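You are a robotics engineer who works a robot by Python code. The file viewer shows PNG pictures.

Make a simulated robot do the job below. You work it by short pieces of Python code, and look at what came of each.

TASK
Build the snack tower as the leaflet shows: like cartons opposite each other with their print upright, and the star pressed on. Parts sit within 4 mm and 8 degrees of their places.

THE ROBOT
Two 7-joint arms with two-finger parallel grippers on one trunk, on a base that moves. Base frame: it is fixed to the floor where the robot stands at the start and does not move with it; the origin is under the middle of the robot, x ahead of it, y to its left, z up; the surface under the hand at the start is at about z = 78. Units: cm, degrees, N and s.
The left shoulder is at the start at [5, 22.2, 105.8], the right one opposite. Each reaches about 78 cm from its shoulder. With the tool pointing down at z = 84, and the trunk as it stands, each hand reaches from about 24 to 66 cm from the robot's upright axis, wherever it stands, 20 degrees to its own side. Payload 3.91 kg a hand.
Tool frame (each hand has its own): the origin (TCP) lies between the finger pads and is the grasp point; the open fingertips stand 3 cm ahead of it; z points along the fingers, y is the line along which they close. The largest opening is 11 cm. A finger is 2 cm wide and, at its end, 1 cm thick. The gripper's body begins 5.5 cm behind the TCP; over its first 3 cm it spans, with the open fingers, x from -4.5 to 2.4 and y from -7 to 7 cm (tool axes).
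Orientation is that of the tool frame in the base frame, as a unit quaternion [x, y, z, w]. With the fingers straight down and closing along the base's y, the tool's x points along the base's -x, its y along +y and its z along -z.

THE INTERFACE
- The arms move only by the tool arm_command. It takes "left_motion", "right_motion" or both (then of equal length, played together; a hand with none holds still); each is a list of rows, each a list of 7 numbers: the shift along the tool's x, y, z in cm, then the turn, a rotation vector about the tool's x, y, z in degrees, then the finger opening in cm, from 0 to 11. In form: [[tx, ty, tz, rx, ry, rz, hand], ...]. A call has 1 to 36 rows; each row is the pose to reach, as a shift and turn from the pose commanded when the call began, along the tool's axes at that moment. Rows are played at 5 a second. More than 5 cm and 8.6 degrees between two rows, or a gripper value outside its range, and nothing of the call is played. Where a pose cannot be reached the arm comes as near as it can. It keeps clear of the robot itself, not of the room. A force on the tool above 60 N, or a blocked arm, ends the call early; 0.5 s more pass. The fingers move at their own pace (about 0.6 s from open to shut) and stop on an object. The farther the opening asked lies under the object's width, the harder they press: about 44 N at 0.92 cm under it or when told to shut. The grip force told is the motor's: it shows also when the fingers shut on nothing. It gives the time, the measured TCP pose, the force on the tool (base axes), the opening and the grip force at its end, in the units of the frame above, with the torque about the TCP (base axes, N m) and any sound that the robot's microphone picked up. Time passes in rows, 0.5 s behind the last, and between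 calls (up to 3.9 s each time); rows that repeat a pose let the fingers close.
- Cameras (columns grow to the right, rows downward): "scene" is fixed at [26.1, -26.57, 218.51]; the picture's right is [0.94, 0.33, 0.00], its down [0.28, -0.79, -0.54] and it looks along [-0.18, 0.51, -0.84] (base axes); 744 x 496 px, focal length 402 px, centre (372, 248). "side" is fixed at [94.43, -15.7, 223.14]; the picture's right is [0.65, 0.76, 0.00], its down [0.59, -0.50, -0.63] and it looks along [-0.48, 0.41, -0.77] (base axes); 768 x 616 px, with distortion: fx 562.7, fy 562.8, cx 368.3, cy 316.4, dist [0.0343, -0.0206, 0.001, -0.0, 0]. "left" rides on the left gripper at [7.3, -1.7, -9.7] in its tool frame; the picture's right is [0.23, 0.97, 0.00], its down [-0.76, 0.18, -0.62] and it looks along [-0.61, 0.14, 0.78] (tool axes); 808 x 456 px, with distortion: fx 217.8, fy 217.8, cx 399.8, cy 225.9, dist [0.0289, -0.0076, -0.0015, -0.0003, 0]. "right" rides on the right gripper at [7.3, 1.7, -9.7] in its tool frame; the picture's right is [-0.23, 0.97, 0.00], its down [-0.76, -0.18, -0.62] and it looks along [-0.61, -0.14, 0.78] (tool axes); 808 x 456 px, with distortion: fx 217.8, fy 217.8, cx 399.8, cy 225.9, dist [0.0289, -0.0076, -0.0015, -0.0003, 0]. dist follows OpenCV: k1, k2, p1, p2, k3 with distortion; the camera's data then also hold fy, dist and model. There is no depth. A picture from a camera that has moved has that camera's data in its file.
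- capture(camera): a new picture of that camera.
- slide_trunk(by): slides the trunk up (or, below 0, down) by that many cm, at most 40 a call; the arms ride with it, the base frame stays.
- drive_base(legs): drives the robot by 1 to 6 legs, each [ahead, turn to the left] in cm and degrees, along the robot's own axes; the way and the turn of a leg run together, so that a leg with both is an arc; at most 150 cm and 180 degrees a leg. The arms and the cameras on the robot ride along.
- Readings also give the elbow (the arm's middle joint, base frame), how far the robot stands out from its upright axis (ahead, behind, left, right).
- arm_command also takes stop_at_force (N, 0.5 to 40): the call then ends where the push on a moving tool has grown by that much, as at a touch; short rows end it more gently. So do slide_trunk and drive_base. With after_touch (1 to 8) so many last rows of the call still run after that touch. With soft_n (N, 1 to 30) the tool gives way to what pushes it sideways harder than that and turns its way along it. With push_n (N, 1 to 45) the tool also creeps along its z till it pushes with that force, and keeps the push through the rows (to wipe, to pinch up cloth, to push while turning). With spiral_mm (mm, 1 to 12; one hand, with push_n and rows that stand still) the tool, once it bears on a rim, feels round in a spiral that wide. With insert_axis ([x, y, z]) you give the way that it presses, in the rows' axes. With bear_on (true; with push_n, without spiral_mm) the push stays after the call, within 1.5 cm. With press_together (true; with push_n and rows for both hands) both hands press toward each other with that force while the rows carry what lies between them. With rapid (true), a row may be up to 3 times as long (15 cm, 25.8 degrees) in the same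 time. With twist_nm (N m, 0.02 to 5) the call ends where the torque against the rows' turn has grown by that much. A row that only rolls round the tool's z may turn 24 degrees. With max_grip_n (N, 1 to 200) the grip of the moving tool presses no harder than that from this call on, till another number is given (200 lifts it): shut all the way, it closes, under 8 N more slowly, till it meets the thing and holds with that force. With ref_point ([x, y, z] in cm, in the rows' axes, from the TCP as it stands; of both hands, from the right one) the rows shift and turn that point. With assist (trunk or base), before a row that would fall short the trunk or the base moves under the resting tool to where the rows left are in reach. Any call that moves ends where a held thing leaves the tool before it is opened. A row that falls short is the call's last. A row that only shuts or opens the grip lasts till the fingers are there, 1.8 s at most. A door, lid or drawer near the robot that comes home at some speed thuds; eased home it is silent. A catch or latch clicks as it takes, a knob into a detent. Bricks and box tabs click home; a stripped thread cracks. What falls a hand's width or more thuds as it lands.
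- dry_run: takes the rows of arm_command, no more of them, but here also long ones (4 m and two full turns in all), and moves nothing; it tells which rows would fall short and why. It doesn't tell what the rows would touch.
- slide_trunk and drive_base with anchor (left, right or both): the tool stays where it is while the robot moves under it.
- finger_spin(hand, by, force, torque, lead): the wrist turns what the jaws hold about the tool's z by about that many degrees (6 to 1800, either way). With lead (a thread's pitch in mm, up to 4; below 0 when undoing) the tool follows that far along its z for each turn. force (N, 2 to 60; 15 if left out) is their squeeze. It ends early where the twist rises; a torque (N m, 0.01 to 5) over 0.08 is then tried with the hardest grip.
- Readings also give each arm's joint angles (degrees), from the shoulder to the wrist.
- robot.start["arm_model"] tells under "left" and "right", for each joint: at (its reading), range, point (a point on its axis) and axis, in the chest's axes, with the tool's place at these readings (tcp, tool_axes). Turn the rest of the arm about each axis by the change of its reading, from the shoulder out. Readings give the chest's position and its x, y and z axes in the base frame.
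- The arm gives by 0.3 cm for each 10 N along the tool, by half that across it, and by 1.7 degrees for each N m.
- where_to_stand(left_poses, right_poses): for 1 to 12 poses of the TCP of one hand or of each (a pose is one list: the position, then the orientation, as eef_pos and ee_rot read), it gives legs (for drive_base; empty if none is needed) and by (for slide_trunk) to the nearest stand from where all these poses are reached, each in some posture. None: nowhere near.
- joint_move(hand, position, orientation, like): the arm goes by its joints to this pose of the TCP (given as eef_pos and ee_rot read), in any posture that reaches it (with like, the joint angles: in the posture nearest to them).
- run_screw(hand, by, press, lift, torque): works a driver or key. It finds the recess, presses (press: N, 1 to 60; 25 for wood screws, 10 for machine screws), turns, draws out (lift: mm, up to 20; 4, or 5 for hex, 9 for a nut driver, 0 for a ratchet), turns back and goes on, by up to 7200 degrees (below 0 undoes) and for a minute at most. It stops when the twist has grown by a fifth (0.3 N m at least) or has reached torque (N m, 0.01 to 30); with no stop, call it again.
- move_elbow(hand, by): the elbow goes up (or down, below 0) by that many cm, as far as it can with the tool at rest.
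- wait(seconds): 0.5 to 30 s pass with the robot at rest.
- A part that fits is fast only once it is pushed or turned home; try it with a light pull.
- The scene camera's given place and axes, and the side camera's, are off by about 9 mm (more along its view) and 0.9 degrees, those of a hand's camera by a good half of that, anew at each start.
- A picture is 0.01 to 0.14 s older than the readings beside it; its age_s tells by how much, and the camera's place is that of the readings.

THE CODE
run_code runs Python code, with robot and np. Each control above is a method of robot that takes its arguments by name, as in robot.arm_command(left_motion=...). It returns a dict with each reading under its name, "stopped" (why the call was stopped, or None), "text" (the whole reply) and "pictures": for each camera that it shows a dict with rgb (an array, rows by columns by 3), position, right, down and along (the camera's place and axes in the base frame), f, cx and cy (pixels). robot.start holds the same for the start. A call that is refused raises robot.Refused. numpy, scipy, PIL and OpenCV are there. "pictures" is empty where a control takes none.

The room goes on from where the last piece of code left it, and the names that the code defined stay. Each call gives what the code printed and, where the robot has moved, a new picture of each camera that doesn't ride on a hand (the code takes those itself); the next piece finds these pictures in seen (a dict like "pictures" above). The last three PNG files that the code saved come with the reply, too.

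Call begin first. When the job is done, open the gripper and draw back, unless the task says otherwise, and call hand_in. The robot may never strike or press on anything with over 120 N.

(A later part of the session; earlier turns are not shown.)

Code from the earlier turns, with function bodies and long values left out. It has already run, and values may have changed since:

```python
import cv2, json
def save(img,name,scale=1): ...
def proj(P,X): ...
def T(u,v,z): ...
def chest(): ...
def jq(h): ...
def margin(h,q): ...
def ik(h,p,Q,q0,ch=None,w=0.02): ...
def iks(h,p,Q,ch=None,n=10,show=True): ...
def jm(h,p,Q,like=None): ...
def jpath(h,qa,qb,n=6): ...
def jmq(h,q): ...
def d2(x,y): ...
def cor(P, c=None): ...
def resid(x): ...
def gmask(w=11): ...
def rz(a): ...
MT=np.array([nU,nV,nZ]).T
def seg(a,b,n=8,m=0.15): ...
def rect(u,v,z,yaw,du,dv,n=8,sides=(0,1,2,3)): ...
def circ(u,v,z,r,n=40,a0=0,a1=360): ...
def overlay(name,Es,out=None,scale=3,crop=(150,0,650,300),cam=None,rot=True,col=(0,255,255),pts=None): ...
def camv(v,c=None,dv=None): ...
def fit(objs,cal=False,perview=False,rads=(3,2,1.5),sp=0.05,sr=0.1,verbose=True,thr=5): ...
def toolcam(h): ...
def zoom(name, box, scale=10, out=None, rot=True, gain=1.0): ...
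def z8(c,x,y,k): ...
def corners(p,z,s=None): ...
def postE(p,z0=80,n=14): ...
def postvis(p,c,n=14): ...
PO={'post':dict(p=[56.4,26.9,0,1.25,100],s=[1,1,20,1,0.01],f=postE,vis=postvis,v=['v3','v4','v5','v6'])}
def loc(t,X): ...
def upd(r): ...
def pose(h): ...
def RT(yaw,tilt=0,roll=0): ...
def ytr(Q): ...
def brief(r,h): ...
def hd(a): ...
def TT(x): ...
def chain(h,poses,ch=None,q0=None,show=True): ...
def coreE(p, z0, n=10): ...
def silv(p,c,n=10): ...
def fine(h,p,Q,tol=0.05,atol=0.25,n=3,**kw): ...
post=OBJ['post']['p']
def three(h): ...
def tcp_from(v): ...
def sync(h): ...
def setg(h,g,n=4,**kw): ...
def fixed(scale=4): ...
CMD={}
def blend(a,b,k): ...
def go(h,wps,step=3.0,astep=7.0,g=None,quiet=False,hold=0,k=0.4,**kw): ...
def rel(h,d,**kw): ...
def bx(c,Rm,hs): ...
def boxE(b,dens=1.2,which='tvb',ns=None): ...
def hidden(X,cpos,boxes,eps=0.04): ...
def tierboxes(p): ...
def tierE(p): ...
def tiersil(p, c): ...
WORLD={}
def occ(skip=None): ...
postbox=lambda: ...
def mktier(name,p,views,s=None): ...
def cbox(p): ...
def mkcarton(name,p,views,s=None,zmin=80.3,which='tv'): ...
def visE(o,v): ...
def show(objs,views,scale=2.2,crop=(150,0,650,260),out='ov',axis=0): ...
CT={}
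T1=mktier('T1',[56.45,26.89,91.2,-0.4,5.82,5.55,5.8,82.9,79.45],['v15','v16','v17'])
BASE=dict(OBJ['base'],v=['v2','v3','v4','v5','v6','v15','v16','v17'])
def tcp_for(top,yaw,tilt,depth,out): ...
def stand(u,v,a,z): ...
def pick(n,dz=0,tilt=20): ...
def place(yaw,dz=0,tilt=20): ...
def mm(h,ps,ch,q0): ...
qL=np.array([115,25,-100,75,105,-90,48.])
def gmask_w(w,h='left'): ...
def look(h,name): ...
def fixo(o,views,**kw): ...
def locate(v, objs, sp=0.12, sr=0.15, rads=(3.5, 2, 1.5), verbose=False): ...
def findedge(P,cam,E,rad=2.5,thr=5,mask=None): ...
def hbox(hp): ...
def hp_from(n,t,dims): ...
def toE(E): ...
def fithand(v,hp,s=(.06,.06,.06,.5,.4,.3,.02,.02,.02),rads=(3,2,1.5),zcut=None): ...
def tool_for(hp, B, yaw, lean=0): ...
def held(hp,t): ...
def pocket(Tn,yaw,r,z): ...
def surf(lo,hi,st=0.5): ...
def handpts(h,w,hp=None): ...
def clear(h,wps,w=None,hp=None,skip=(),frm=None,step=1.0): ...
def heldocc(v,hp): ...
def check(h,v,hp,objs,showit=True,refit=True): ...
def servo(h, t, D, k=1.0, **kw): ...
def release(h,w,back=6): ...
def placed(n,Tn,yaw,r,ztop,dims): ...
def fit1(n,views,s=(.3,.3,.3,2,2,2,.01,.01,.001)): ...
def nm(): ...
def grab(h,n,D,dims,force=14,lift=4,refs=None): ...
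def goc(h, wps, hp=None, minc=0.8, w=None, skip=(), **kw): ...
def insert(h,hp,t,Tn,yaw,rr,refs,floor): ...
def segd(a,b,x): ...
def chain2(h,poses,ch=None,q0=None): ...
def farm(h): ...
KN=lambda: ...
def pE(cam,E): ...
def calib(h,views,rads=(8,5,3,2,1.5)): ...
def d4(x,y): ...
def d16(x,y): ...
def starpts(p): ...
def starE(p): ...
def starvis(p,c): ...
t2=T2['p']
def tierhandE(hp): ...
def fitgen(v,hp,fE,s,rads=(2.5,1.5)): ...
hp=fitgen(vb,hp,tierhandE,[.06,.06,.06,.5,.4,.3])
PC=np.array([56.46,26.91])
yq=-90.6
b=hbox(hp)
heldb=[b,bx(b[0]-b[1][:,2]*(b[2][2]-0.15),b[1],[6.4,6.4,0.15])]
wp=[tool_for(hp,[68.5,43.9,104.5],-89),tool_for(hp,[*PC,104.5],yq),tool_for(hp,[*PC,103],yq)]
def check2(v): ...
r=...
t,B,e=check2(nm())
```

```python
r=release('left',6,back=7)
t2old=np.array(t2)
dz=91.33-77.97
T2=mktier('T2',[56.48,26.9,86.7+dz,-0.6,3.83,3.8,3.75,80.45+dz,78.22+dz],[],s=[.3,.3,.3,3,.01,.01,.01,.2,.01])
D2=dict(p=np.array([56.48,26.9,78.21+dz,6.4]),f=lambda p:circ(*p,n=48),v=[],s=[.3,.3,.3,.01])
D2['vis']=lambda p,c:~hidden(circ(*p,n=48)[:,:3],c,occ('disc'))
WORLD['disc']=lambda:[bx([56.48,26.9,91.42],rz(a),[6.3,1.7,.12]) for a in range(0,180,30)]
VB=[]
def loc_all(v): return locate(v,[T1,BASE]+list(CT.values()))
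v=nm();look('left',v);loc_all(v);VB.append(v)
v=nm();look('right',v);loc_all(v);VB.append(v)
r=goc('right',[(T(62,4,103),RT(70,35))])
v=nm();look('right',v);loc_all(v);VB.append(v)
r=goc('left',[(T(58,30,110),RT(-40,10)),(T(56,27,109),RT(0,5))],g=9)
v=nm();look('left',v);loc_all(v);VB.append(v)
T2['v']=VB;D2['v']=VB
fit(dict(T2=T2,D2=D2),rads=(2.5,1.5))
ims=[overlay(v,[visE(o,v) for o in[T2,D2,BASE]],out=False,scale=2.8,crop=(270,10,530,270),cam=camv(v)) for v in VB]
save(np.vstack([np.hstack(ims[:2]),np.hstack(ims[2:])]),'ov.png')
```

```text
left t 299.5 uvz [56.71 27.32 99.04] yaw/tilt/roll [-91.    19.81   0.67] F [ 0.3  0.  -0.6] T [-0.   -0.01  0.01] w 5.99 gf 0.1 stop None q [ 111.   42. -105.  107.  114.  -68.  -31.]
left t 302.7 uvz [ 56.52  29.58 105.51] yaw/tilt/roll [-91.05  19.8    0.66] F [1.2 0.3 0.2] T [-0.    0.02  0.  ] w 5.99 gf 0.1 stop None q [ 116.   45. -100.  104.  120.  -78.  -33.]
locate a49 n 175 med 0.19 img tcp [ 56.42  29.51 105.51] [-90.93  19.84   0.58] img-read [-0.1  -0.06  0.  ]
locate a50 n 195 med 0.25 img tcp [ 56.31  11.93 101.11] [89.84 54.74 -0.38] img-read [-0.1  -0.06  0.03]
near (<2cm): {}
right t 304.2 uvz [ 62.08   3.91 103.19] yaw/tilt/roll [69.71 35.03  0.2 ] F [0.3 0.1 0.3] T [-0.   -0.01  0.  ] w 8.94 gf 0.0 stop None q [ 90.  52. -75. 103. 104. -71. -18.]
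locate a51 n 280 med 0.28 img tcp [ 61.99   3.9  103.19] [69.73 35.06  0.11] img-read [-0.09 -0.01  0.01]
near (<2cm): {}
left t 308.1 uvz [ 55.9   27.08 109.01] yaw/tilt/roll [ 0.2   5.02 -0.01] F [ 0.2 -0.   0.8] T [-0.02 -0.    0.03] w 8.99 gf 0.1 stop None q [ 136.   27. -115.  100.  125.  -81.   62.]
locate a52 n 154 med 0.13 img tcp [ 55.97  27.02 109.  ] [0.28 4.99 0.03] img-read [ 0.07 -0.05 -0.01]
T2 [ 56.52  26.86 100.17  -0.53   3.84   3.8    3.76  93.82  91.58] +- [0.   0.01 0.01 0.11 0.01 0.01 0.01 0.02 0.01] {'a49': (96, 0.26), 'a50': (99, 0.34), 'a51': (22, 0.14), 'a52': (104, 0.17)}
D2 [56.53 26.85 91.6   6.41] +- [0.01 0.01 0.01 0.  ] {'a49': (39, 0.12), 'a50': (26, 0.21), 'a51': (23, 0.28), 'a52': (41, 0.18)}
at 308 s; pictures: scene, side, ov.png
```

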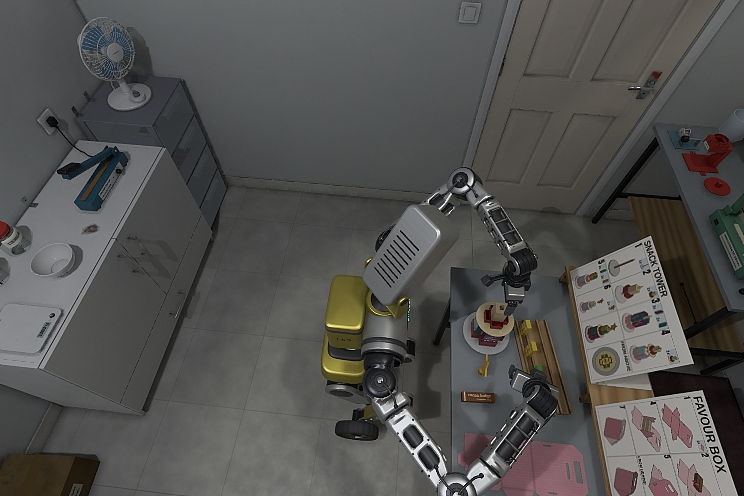

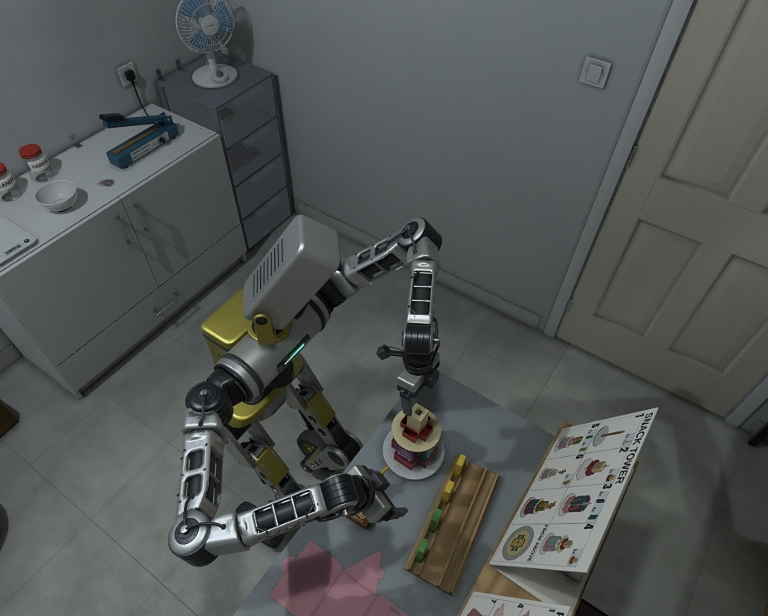

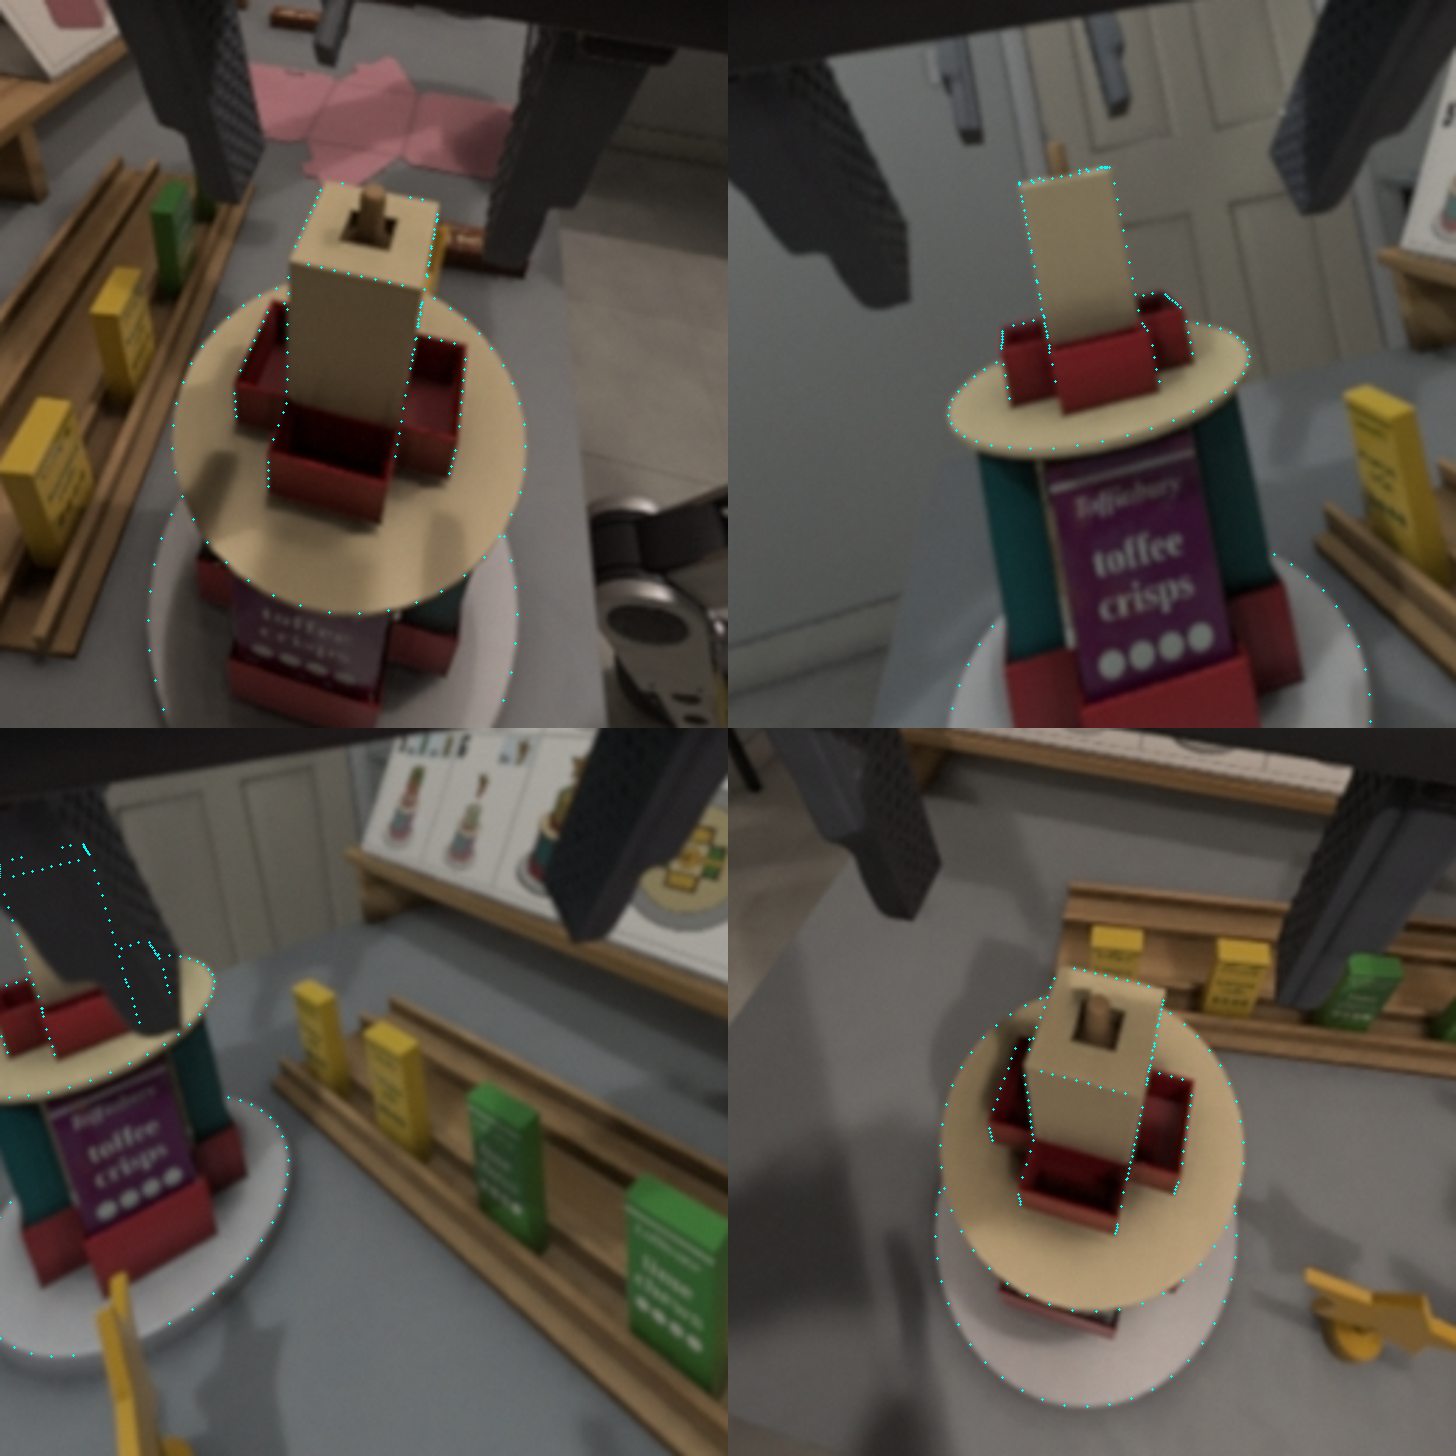

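```python
T2['p'][2]=100.13
WORLD['post']=lambda:[bx([56.46,26.9,89.5],np.eye(3),[.67,.67,10]),bx([56.46,26.9,100.6],np.eye(3),[.4,.4,1.2])]
def pickS(n,tilt,out,dz=0):
    p=CT[n]['p']; return tcp_for(p[:3]+[0,0,dz],7.5,tilt,2.6,out)
def placeS(yaw,tilt,out,dz=0):
    p=T2['p']; return tcp_for(np.array([p[0],p[1],99.8+dz])-hd(yaw+p[3])*2.79,yaw+p[3],tilt,2.6,out)
for n,h,yaw,tl,out,q0 in[('y1','left',180,-8,.85,qL),('y2','left',0,8,.45,qL),('g1','right',-90,-4,.65,jq('right')),('g2','right',90,8,.45,jq('right'))]:
    print(n); a=pickS(n,tl,out)
    clear(h,[a],w=4.4,frm=(a[0]+[0,0,16],a[1]))
    b=placeS(yaw,tl,out); clear(h,[b],w=4.2,frm=(b[0]+[0,0,5],b[1]))
    mid=(T(68,22,104),RT((yaw if yaw!=180 else -180)/2,tl))
    chain2(h,[a,pickS(n,tl,out,15),mid,placeS(yaw,tl,out,5),b],q0=q0)
```

```text
y1
near (<2cm): {('fing', 'y1'): (0.6, '16/16'), ('cam', 'T2'): (1.03, '16/16')}
near (<2cm): {('fing', 'T2'): (0.22, '5/5')}
   [69.2 28.3 87.1] [ 8. -8.  0.] q [  95.   13. -112.   56.  112.  -81.   45.] marg 34.0 elb [ 49.  45. 113.] forearm-tip 12.1
   [ 69.2  28.3 102.1] [ 8. -8.  0.] q [ 112.   11. -116.   52.  126.  -93.   43.] marg 21.8 elb [ 47.  44. 121.] forearm-tip 21.3
   [ 68.  22. 104.] [-90.  -8.   0.] q [ 116.    2. -115.   54.  119.  -93.  -44.] marg 22.0 elb [ 47.  39. 123.] forearm-tip 21.0
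   [ 59.7  26.8 105.2] [179.  -8.   0.] q [ 121.   28. -105.   97.  109.  -84. -115.] marg 30.9 elb [ 43.  52. 124.] forearm-tip 22.0
   [ 59.7  26.8 100.2] [179.  -8.   0.] q [ 116.   29. -108.  101.  104.  -79. -113.] marg 36.4 elb [ 44.  52. 122.] forearm-tip 17.0
y2
near (<2cm): {('fing', 'y2'): (0.6, '16/16')}
near (<2cm): {('fing', 'T2'): (0.38, '5/5')}
   [69.8 20.3 87.1] [ 8.  8. -0.] q [  90.    8. -101.   64.   88.  -77.   64.] marg 31.1 elb [ 49.  42. 111.] forearm-tip 7.0
   [ 69.8  20.3 102.1] [ 8.  8. -0.] q [ 108.    7. -102.   61.  104.  -86.   60.] marg 28.6 elb [ 48.  41. 120.] forearm-tip 18.8
   [ 68.  22. 104.] [ 0.  8. -0.] q [ 117.   11. -111.   69.  114.  -81.   53.] marg 33.5 elb [ 46.  44. 124.] forearm-tip 21.4
   [ 52.9  26.9 105.2] [-1.  8.  0.] q [ 130.   31. -109.  113.  115.  -79.   73.] marg 31.1 elb [ 40.  54. 127.] forearm-tip 22.9
   [ 52.9  26.9 100.2] [-1.  8.  0.] q [ 125.   31. -112.  117.  108.  -74.   77.] marg 27.5 elb [ 42.  54. 125.] forearm-tip 18.1
g1
near (<2cm): {('fing', 'g1'): (0.62, '16/16')}
near (<2cm): {('fing', 'T2'): (0.22, '5/5'), ('fing', 'post'): (1.94, '5/5')}
   [71.2 12.5 87.1] [ 8. -4.  0.] q [  89.    3. -102.   44.  101.  -84.   32.] marg 26.1 elb [ 50.  -4. 110.] forearm-tip 21.5
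   [ 71.2  12.5 102.1] [ 8. -4.  0.] q [ 109.   -0. -114.   39.  122.  -94.   28.] marg 20.9 elb [ 48.  -3. 120.] forearm-tip 27.9
   [ 68.  22. 104.] [-45.  -4.  -0.] q [ 111.  -10. -113.   37.  127.  -92.   89.] marg 12.8 elb [ 47.   2. 121.] forearm-tip 24.0
   [ 56.5  30.1 105.2] [-91.  -4.   0.] q [ 124.  -11. -111.   65.  133.  -79.  158.] marg 12.2 elb [ 44.   3. 126.] forearm-tip 22.2
   [ 56.5  30.1 100.2] [-91.  -4.   0.] q [ 120.  -11. -114.   69.  131.  -72.  159.] marg 11.9 elb [ 45.   3. 125.] forearm-tip 17.2
g2
near (<2cm): {('fing', 'g2'): (0.62, '15/16')}
near (<2cm): {('fing', 'T2'): (0.38, '5/5')}
   [71.9  4.5 87.1] [ 8.  8. -0.] q [ 87.  24. -95.  69.  85. -77.  39.] marg 38.1 elb [ 48. -15. 109.] forearm-tip 26.4
   [ 71.9   4.5 102.1] [ 8.  8. -0.] q [ 110.   22. -106.   66.  106.  -84.   35.] marg 31.2 elb [ 47. -14. 120.] forearm-tip 32.2
   [ 68.  22. 104.] [45.  8.  0.] q [ 111.   -1. -103.   54.  113.  -84.    9.] marg 21.7 elb [ 48.  -2. 121.] forearm-tip 23.8
   [ 56.5  23.2 105.2] [89.  8.  0.] q [116.   8. -98.  83. 118. -81. -16.] marg 30.6 elb [ 47.  -7. 124.] forearm-tip 22.9
   [ 56.5  23.2 100.2] [89.  8.  0.] q [108.   9. -97.  87. 110. -79. -13.] marg 31.5 elb [ 48.  -7. 120.] forearm-tip 18.1
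at 308 s; pictures: none, as the robot has not moved
```

```python
r=upd(robot.slide_trunk(by=5)); CMD.clear(); brief(r,'left')
r=goc('right',[(T(63,3,101),RT(85,50))])
p,Q=pickS('y1',-8,.85)
r=goc('left',[(T(69.5,28.3,106),Q),(p+[0,0,4.2],Q)],g=4.6,minc=0.9,w=4.6)
farm('left')
v=nm();look('right',v);loc_all(v)
hpts=handpts('left',4.6)['cam']; t=pose('left')
overlay(v,[(t[1].apply(hpts[::3])+t[0])@MT],cam=camv(v),scale=5,crop=(290,100,530,300),out='ov');
```

```text
left t 309.3 uvz [ 55.91  27.03 113.95] yaw/tilt/roll [ 0.06  4.96 -0.  ] F [-0.  -0.1  0.5] T [0.   0.   0.03] w 8.99 gf 0.1 stop None q [ 136.   27. -115.  100.  125.  -81.   62.]
near (<2cm): {}
right t 310.6 uvz [ 62.99   2.96 101.1 ] yaw/tilt/roll [85.12 49.95 -0.68] F [-0.2  0.1 -0.2] T [ 0.01 -0.01 -0.04] w 8.94 gf 0.1 stop None q [ 73.  55. -71.  95. 119. -62. -54.]
near (<2cm): {('fing', 'y1'): (1.62, '31/31'), ('cam', 'T2'): (1.49, '31/31')}
left t 314.6 uvz [68.86 28.3  91.22] yaw/tilt/roll [ 7.28 -7.84 -0.11] F [-0.   0.4 -0.2] T [-0.01  0.01  0.  ] w 4.78 gf 0.0 stop None q [  99.   11. -124.   57.  122.  -75.   43.]
  elbow [ 49.  44. 119.] wrist [ 71.  29. 110.] forearm-tip 15.0
locate a53 n 239 med 0.33 img tcp [ 62.91   2.93 101.21] [85.11 49.88 -0.67] img-read [-0.03  0.08  0.06]
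at 315 s; pictures: scene, side, ov.png
```

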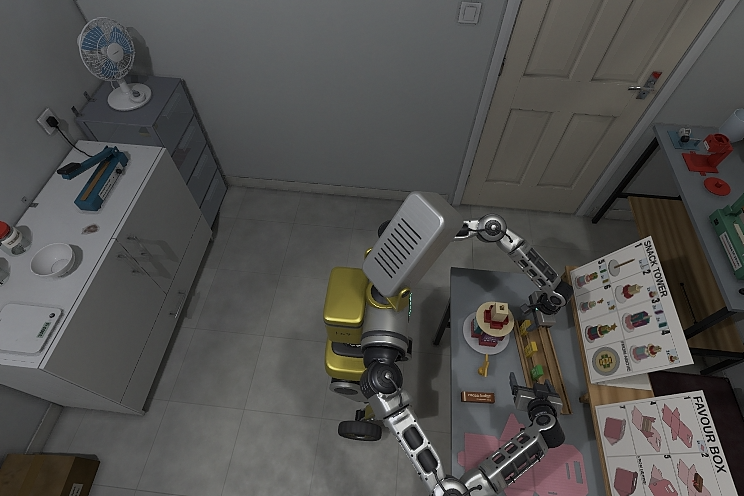

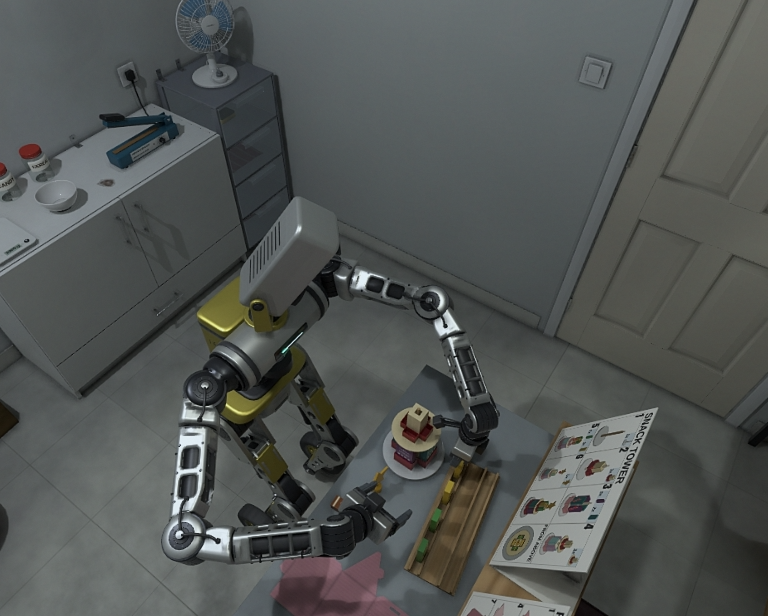

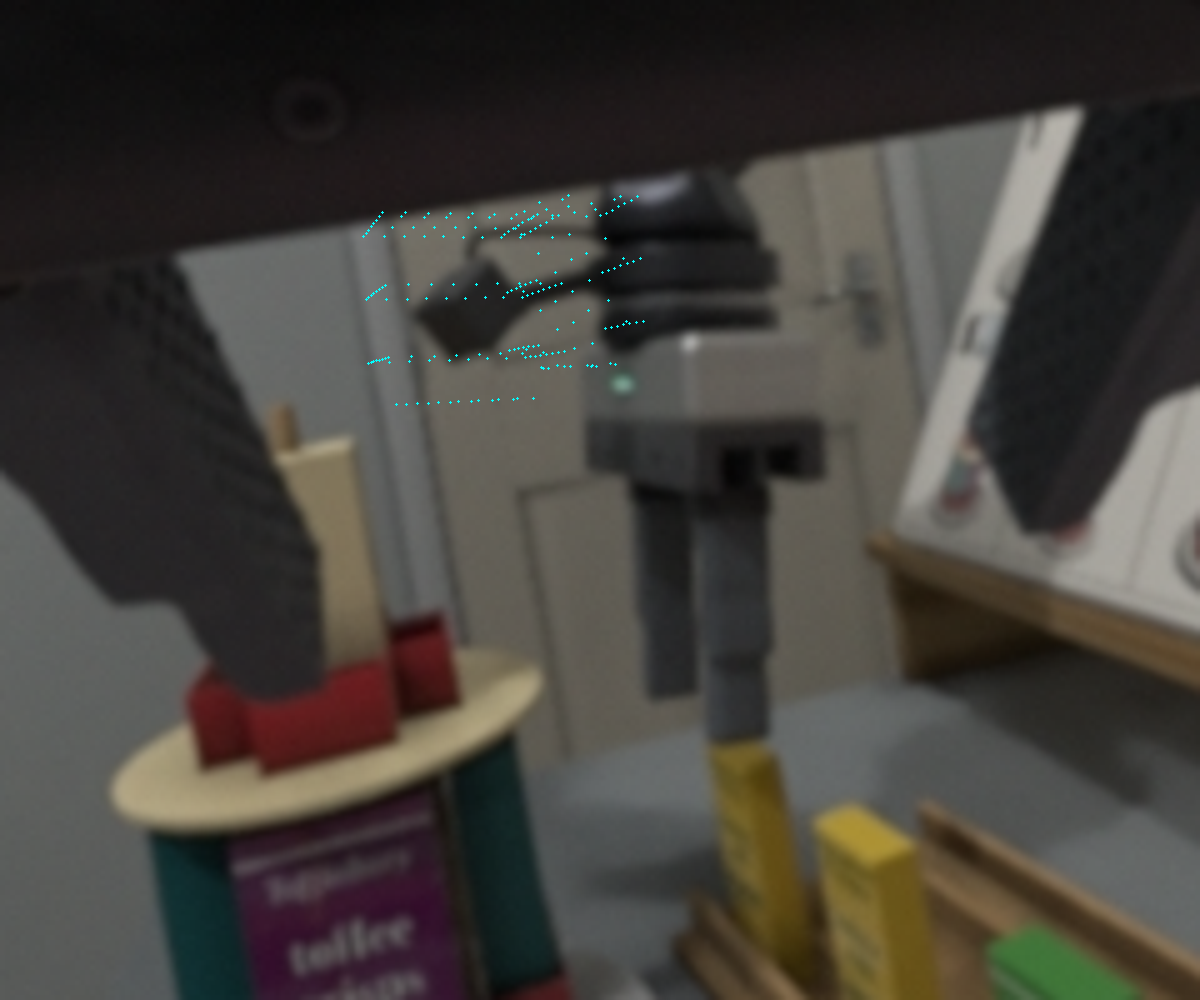

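```python
r=goc('right',[(T(63,-6,106),RT(40,15))])
SD=[1.5,3.19,8.0]
hp=grab('left','y1',(p,Q),SD,force=12,refs=[BASE,D2])
```

```text
near (<2cm): {}
right t 317.0 uvz [ 63.04  -6.04 106.18] yaw/tilt/roll [40.02 15.06 -0.31] F [ 0.1  0.3 -0.2] T [0.02 0.01 0.  ] w 8.94 gf 0.0 stop None q [ 98.  55. -84. 100.  95. -87.   6.]
locate a54 n 200 med 0.24 img tcp [68.94 28.32 91.26] [ 7.27 -7.87 -0.13] img-read [ 0.05 -0.   -0.07]
  aim error [-0.24 -0.01  4.2 ]
left t 319.4 uvz [69.19 28.25 86.96] yaw/tilt/roll [ 7.7  -7.96  0.18] F [ 0.1 -0.5 -0.5] T [-0.   -0.02  0.  ] w 4.59 gf 0.2 stop None q [  93.    9. -124.   52.  120.  -73.   42.]
locate a55 n 154 med 0.27 img tcp [69.27 28.23 86.86] [ 7.64 -7.93  0.1 ] img-read [ 0.08 -0.02 -0.1 ]
  at grasp, error [ 0.1  -0.09 -0.21]
left t 321.7 uvz [69.19 28.22 87.02] yaw/tilt/roll [ 7.67 -7.95  0.13] F [ 0.  -0.4 -0.3] T [-0.02  0.    0.01] w 3.16 gf 11.8 stop None q [  93.    9. -123.   52.  120.  -73.   42.]
left t 323.9 uvz [69.32 28.34 91.04] yaw/tilt/roll [ 7.7  -7.96  0.17] F [-0.4  0.4 -0.1] T [-0.   -0.05  0.01] w 3.16 gf 12.2 stop None q [  99.   10. -124.   55.  123.  -76.   42.]
  prior [-0.37  0.    0.12 -7.93  0.    0.    1.5   3.19  8.  ]
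hand a56 [-0.38 -0.03  0.13 -8.06  0.02 -0.03  1.5   3.19  8.  ] n 32 med 0.09
at 324 s; pictures: scene, side, ov.png
```

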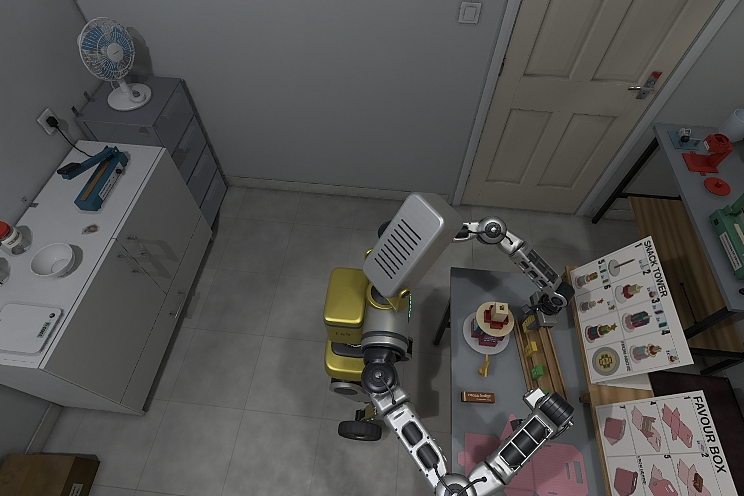

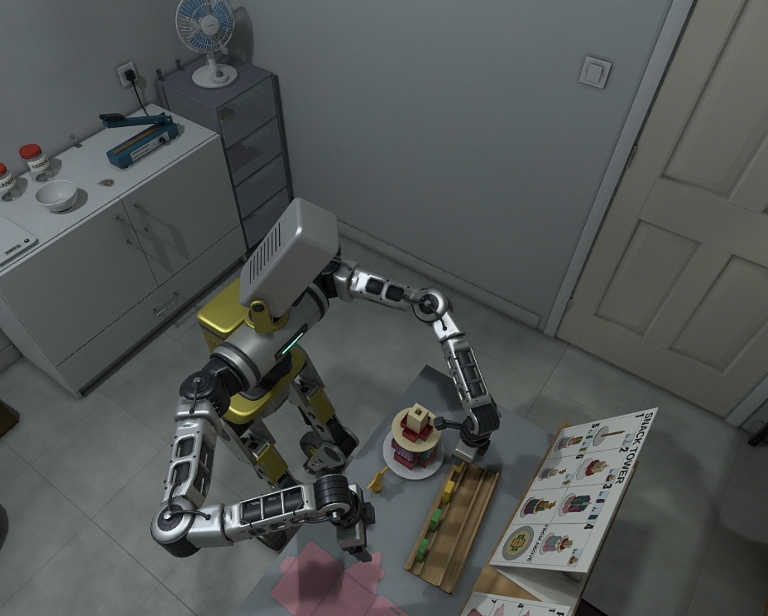

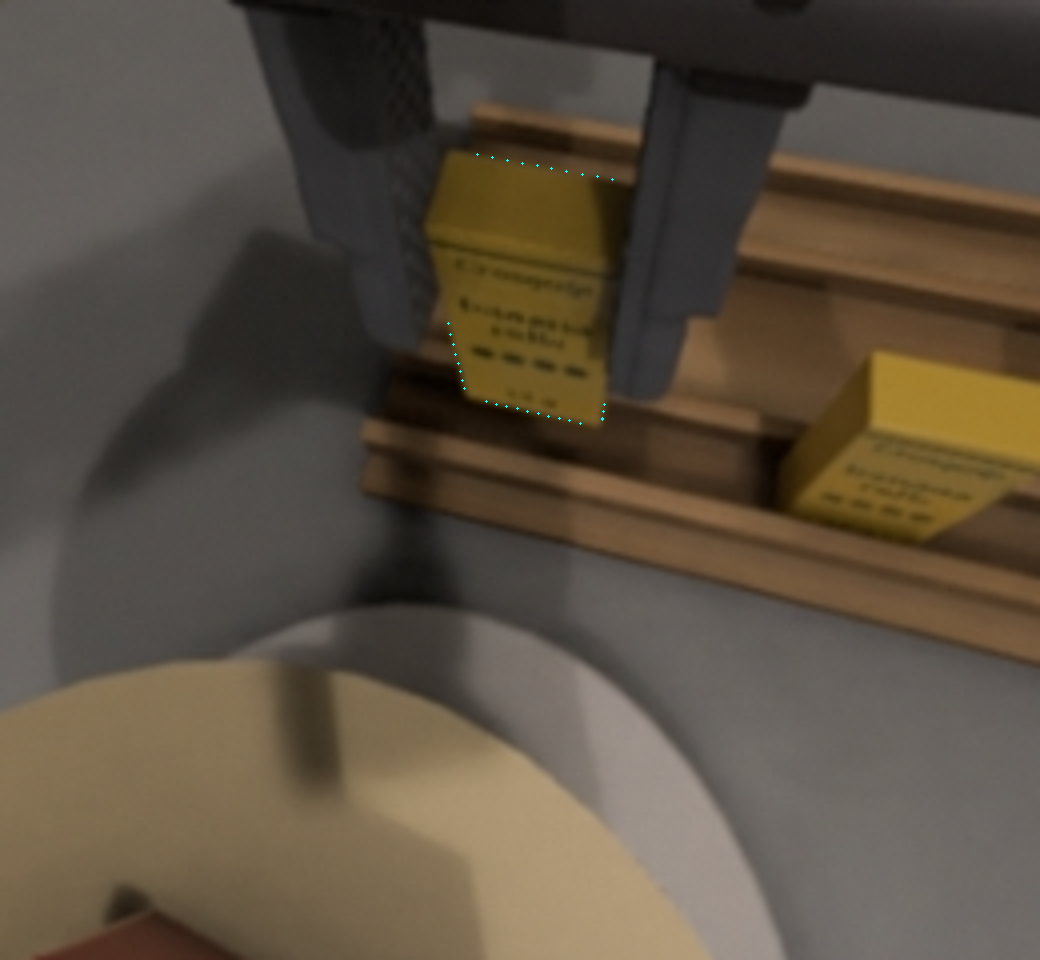

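```python
y2_=T2['p'][3]
wp=[tool_for(hp,[69.7,28.4,96.5],7.5),tool_for(hp,[64,35,96.5],0),tool_for(hp,[53,35,96.5],0),tool_for(hp,[51.5,27,96],0),tool_for(hp,pocket(T2,0,3.8,95.2),y2_)]
r=goc('left',wp,hp=hp,step=2.5)
REF=[T2,D2,BASE]
t,hp2,B,e=check('left',nm(),hp,REF); print(pocket(T2,0,3.8,95.2))
```

```text
near (<2cm): {('held', 'T2'): (1.13, '45/45'), ('fing', 'T2'): (1.68, '45/45')}
left t 330.0 uvz [ 52.33  26.99 103.43] yaw/tilt/roll [-0.53 -7.85 -0.12] F [0.  0.2 0.4] T [-0.01 -0.02  0.  ] w 3.16 gf 12.3 stop None q [ 125.   27. -119.  106.  125.  -76.   64.]
locate a57 n 67 med 0.1 img tcp [ 52.33  27.01 103.41] [-0.57 -7.85 -0.13] img-read [ 0.    0.01 -0.02]
hand a57 [-0.38 -0.04  0.13 -8.13 -0.12 -0.03  1.5   3.19  8.  ] n 33 med 0.11
  held bottom [52.73 26.93 95.23] yaw/lean/roll [-0.58  0.28 -0.24]
[52.72 26.9  95.2 ]
at 330 s; pictures: scene, side, ov.png
```

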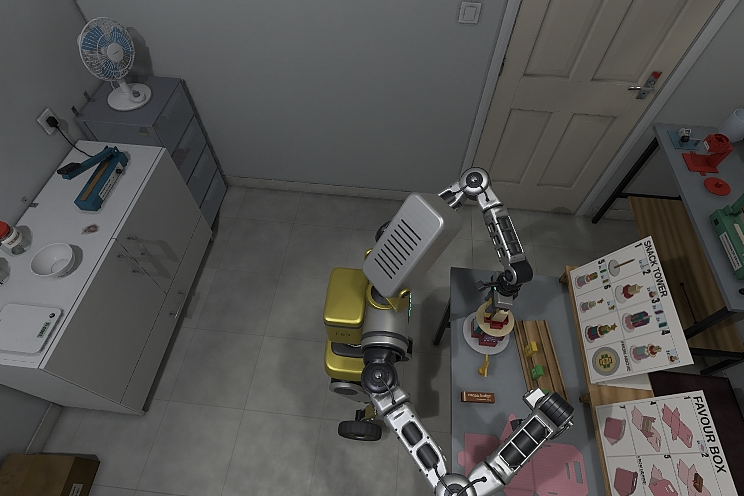

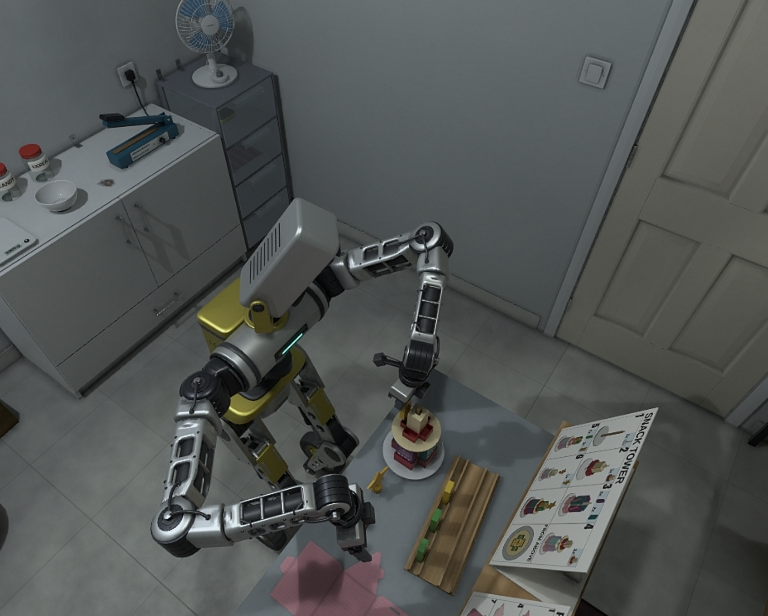

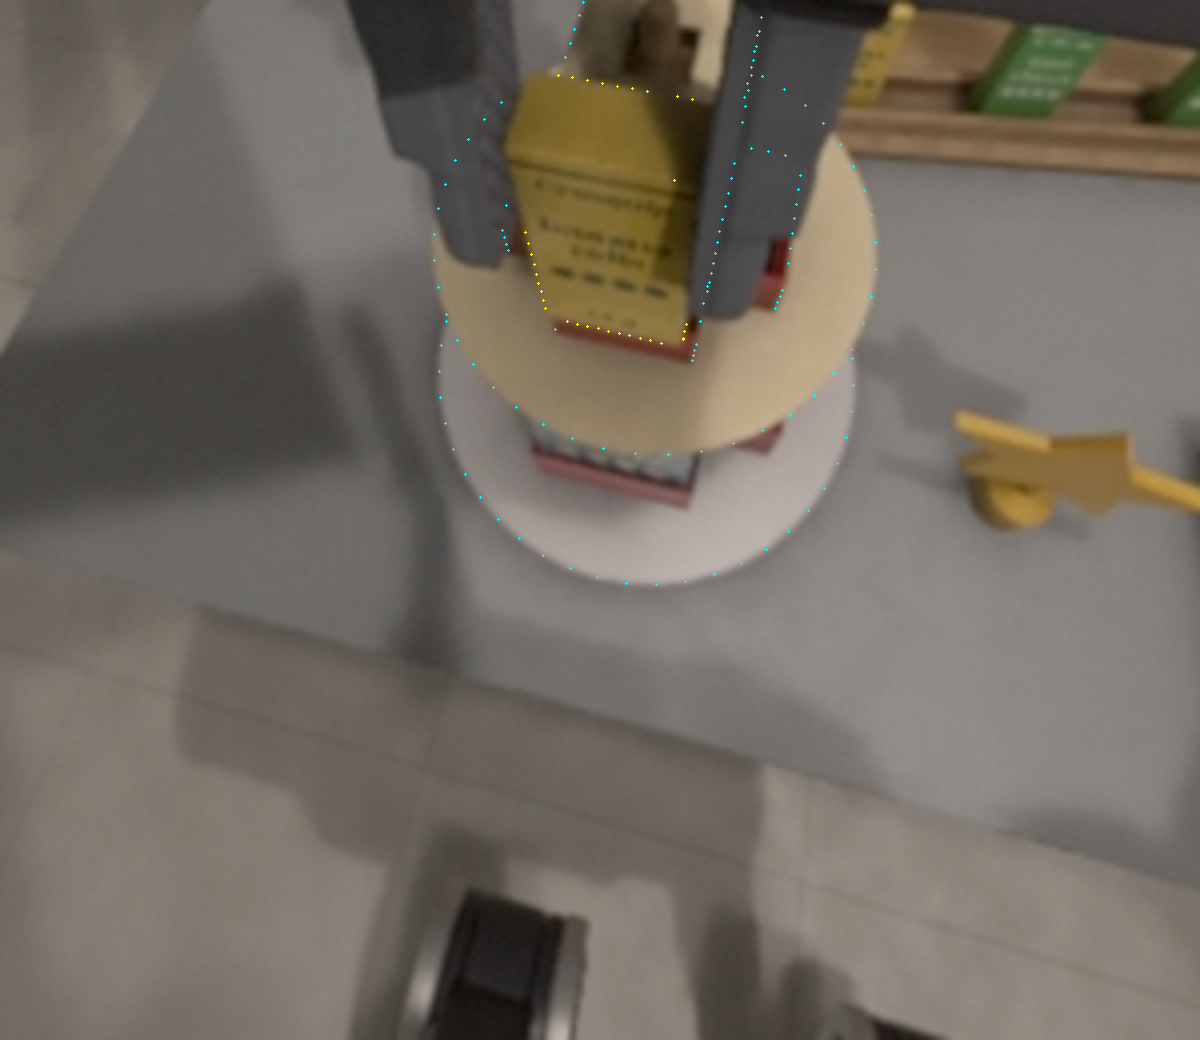

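```python
B=insert('left',hp,t,T2,0,2.78,[T2,D2],91.6)
```

```text
left t 332.0 uvz [ 53.31  26.83 102.56] yaw/tilt/roll [-0.51 -7.85 -0.11] F [-0.2 -0.4  0.2] T [ 0.01 -0.   -0.03] w 3.16 gf 11.9 stop None q [ 124.   26. -120.  104.  125.  -75.   63.]
locate a58 n 51 med 0.11 img tcp [ 53.29  26.86 102.51] [-0.59 -7.88 -0.21] img-read [-0.02  0.03 -0.05]
hand a58 [-0.38 -0.03  0.12 -8.01  0.04 -0.01  1.5   3.19  8.  ] n 32 med 0.08
  held bottom [53.67 26.81 94.34] yaw/lean/roll [-0.57  0.12 -0.17]
  off (in,left,up) [-0.07 -0.08 -0.03]
left t 333.0 uvz [ 53.29  26.96 102.56] yaw/tilt/roll [-0.46 -7.63  0.2 ] F [-0.7  0.2 -0.4] T [ 0.01 -0.    0.01] w 3.16 gf 11.8 stop None q [ 124.   26. -120.  105.  124.  -75.   63.]
locate a59 n 53 med 0.1 img tcp [ 53.3   26.98 102.51] [-0.48 -7.7   0.1 ] img-read [ 0.01  0.02 -0.05]
hand a59 [-0.38 -0.03  0.12 -8.   -0.07  0.01  1.5   3.19  8.  ] n 34 med 0.09
  held bottom [53.71 26.95 94.34] yaw/lean/roll [-0.48  0.3   0.03]
  off (in,left,up) [-0.03  0.06 -0.03]
left t 336.0 uvz [ 53.23  26.95 101.21] yaw/tilt/roll [-0.46 -7.67  0.25] F [-0.1  0.1  0.1] T [-0.02 -0.03  0.01] w 3.16 gf 11.7 stop None q [ 123.   26. -121.  106.  123.  -73.   64.]
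left t 339.2 uvz [53.22 26.93 99.88] yaw/tilt/roll [-0.47 -7.63  0.24] F [-0.1  0.7  1.3] T [ 0.03  0.01 -0.02] w 3.16 gf 11.3 stop stopped in row 14 (left hand): the force on the tool changed by as much as was asked; the commanded pose now lies on the row's line, as far along as the tool got q [ 121.   26. -121.  106.  121.  -72.   64.]
    ["stopped in row 14 (left hand): the force on the tool changed by as much as was asked; the commanded pose now lies on the row's line, as far along as the tool got"]
locate a60 n 40 med 0.14 img tcp [53.27 26.94 99.86] [-0.5  -7.64  0.2 ] img-read [ 0.04  0.01 -0.02]
  held bottom [53.69 26.94 91.68] yaw/lean/roll [-0.56  0.42  0.21]
at 339 s; pictures: scene, side, ov.png
```

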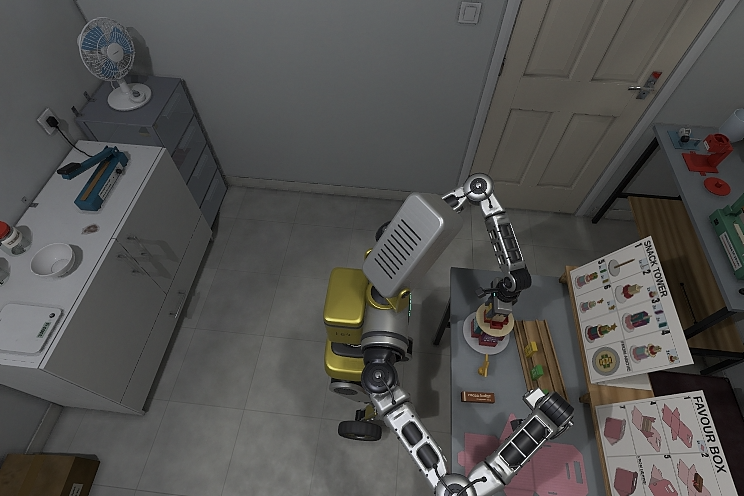

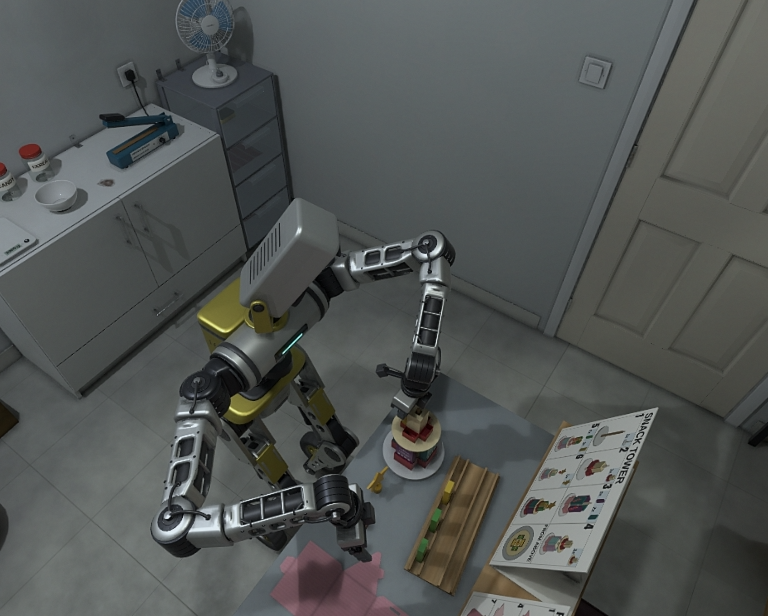

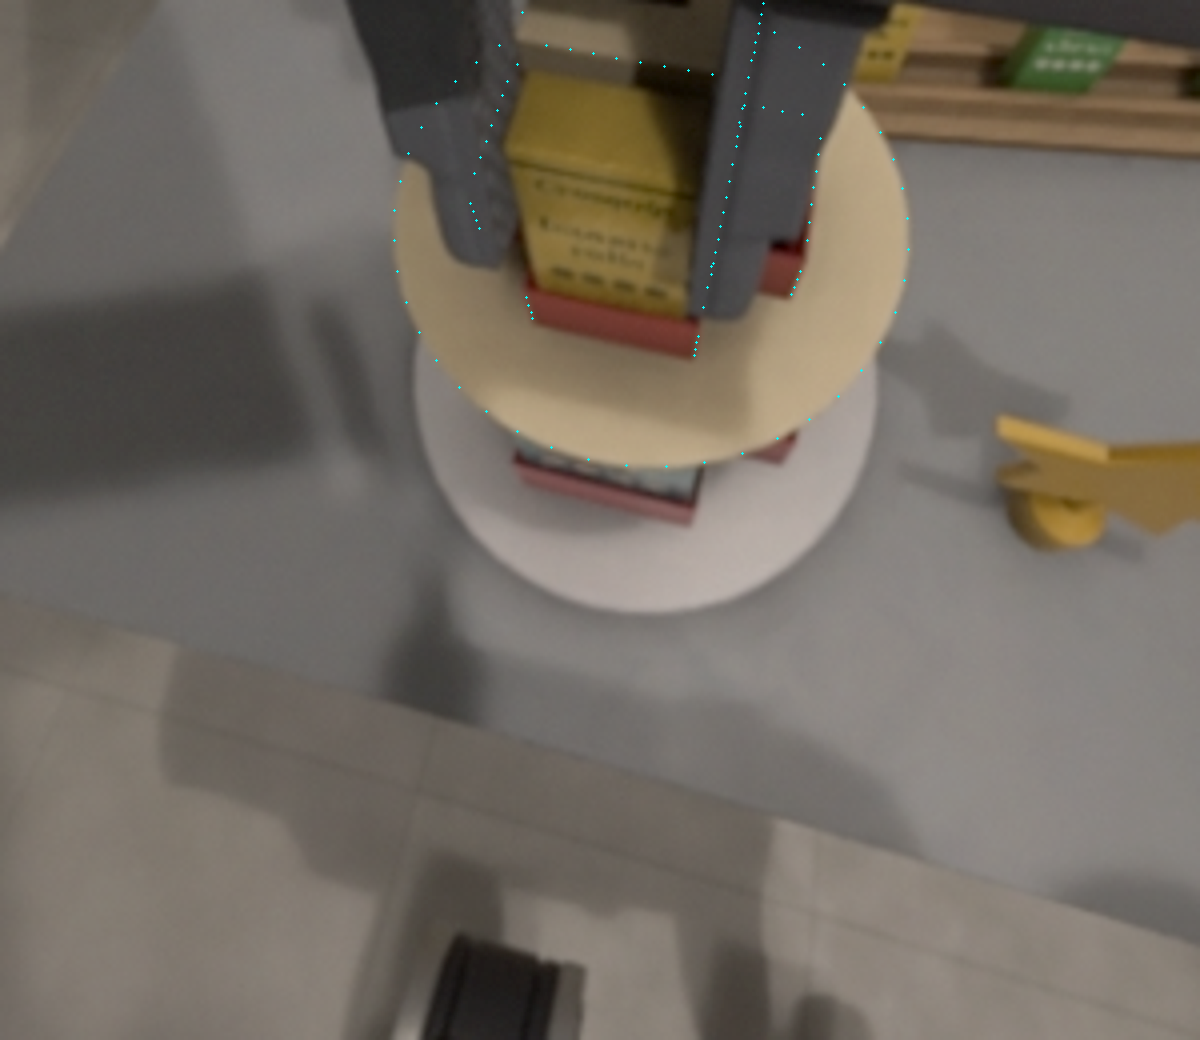

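```python
def releaseS(h,yaw,w=4.3):
    r=setg(h,w,4)
    return rel(h,-hd(yaw)*1.2+[0,0,7],step=1.0,stop_at_force=4)
r=releaseS('left',0)
placed('y1',T2,0,2.79,99.62,SD)
v=nm();look('left',v);locate(v,[T2,D2,BASE]);VC={'y1':[v]}
overlay(v,[visE(o,v) for o in[T2,CT['y1']]],cam=camv(v),scale=5,crop=(300,60,500,260),out='pl')
p,Q=pickS('y2',-3,.62)
r=goc('left',[(T(66,21,107),Q),(T(70,20.4,100),Q),(p+[0,0,4.2],Q)],g=4.6,minc=0.9,w=4.6)
assert farm('left')>12
hp=grab('left','y2',(p,Q),SD,force=12,refs=[BASE])
```

```text
left t 340.4 uvz [53.25 26.87 99.83] yaw/tilt/roll [-0.47 -7.58  0.27] F [0.1 0.1 0. ] T [-0.01  0.02  0.03] w 4.27 gf 0.0 stop None q [ 121.   26. -121.  106.  121.  -72.   64.]
left t 343.8 uvz [ 51.96  26.87 106.84] yaw/tilt/roll [-0.47 -7.56  0.22] F [ 0.1 -0.4  0. ] T [-0.03  0.04 -0.01] w 4.27 gf 0.2 stop None q [ 128.   28. -116.  106.  128.  -80.   64.]
locate a61 n 113 med 0.11 img tcp [ 51.98  26.91 106.76] [-0.48 -7.51  0.24] img-read [ 0.03  0.03 -0.08]
near (<2cm): {('fing', 'y2'): (1.69, '34/34')}
left t 347.8 uvz [70.13 20.41 91.19] yaw/tilt/roll [ 7.35 -3.01 -0.18] F [-0.2  0.  -0.4] T [ 0.    0.01 -0.03] w 4.56 gf 0.0 stop None q [  97.   -1. -122.   47.  120.  -74.   48.]
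  elbow [ 49.  38. 118.] wrist [ 71.  21. 110.] forearm-tip 12.6
locate a62 n 143 med 0.18 img tcp [70.15 20.41 91.1 ] [ 7.41 -3.01 -0.28] img-read [ 0.02 -0.01 -0.09]
  aim error [-0.06  0.02  4.02]
left t 350.0 uvz [70.33 20.46 87.36] yaw/tilt/roll [ 7.93 -3.07  0.36] F [ 1.1 -0.1  0.1] T [-0.03  0.01  0.02] w 4.56 gf 0.1 stop None q [  93.   -3. -125.   43.  121.  -72.   47.]
locate a63 n 133 med 0.22 img tcp [70.28 20.44 87.3 ] [ 7.97 -3.    0.28] img-read [-0.05 -0.02 -0.06]
  at grasp, error [0.08 0.05 0.22]
left t 352.4 uvz [70.34 20.47 87.37] yaw/tilt/roll [ 7.94 -3.06  0.34] F [0.2 0.1 0.1] T [-0.01 -0.03  0.  ] w 3.16 gf 11.7 stop None q [  93.   -3. -125.   44.  121.  -72.   47.]
left t 354.7 uvz [70.36 20.39 91.32] yaw/tilt/roll [ 7.92 -3.08  0.33] F [-0.5  0.2 -0.9] T [ 0.01 -0.02  0.04] w 3.16 gf 11.7 stop None q [  98.   -2. -122.   46.  121.  -75.   48.]
  prior [-0.41  0.    0.59 -3.    0.    0.    1.5   3.19  8.  ]
hand a64 [-0.44 -0.03  0.58 -2.68  0.09  0.04  1.48  3.19  8.  ] n 43 med 0.12
at 355 s; pictures: scene, side, pl.png, ov.png
```

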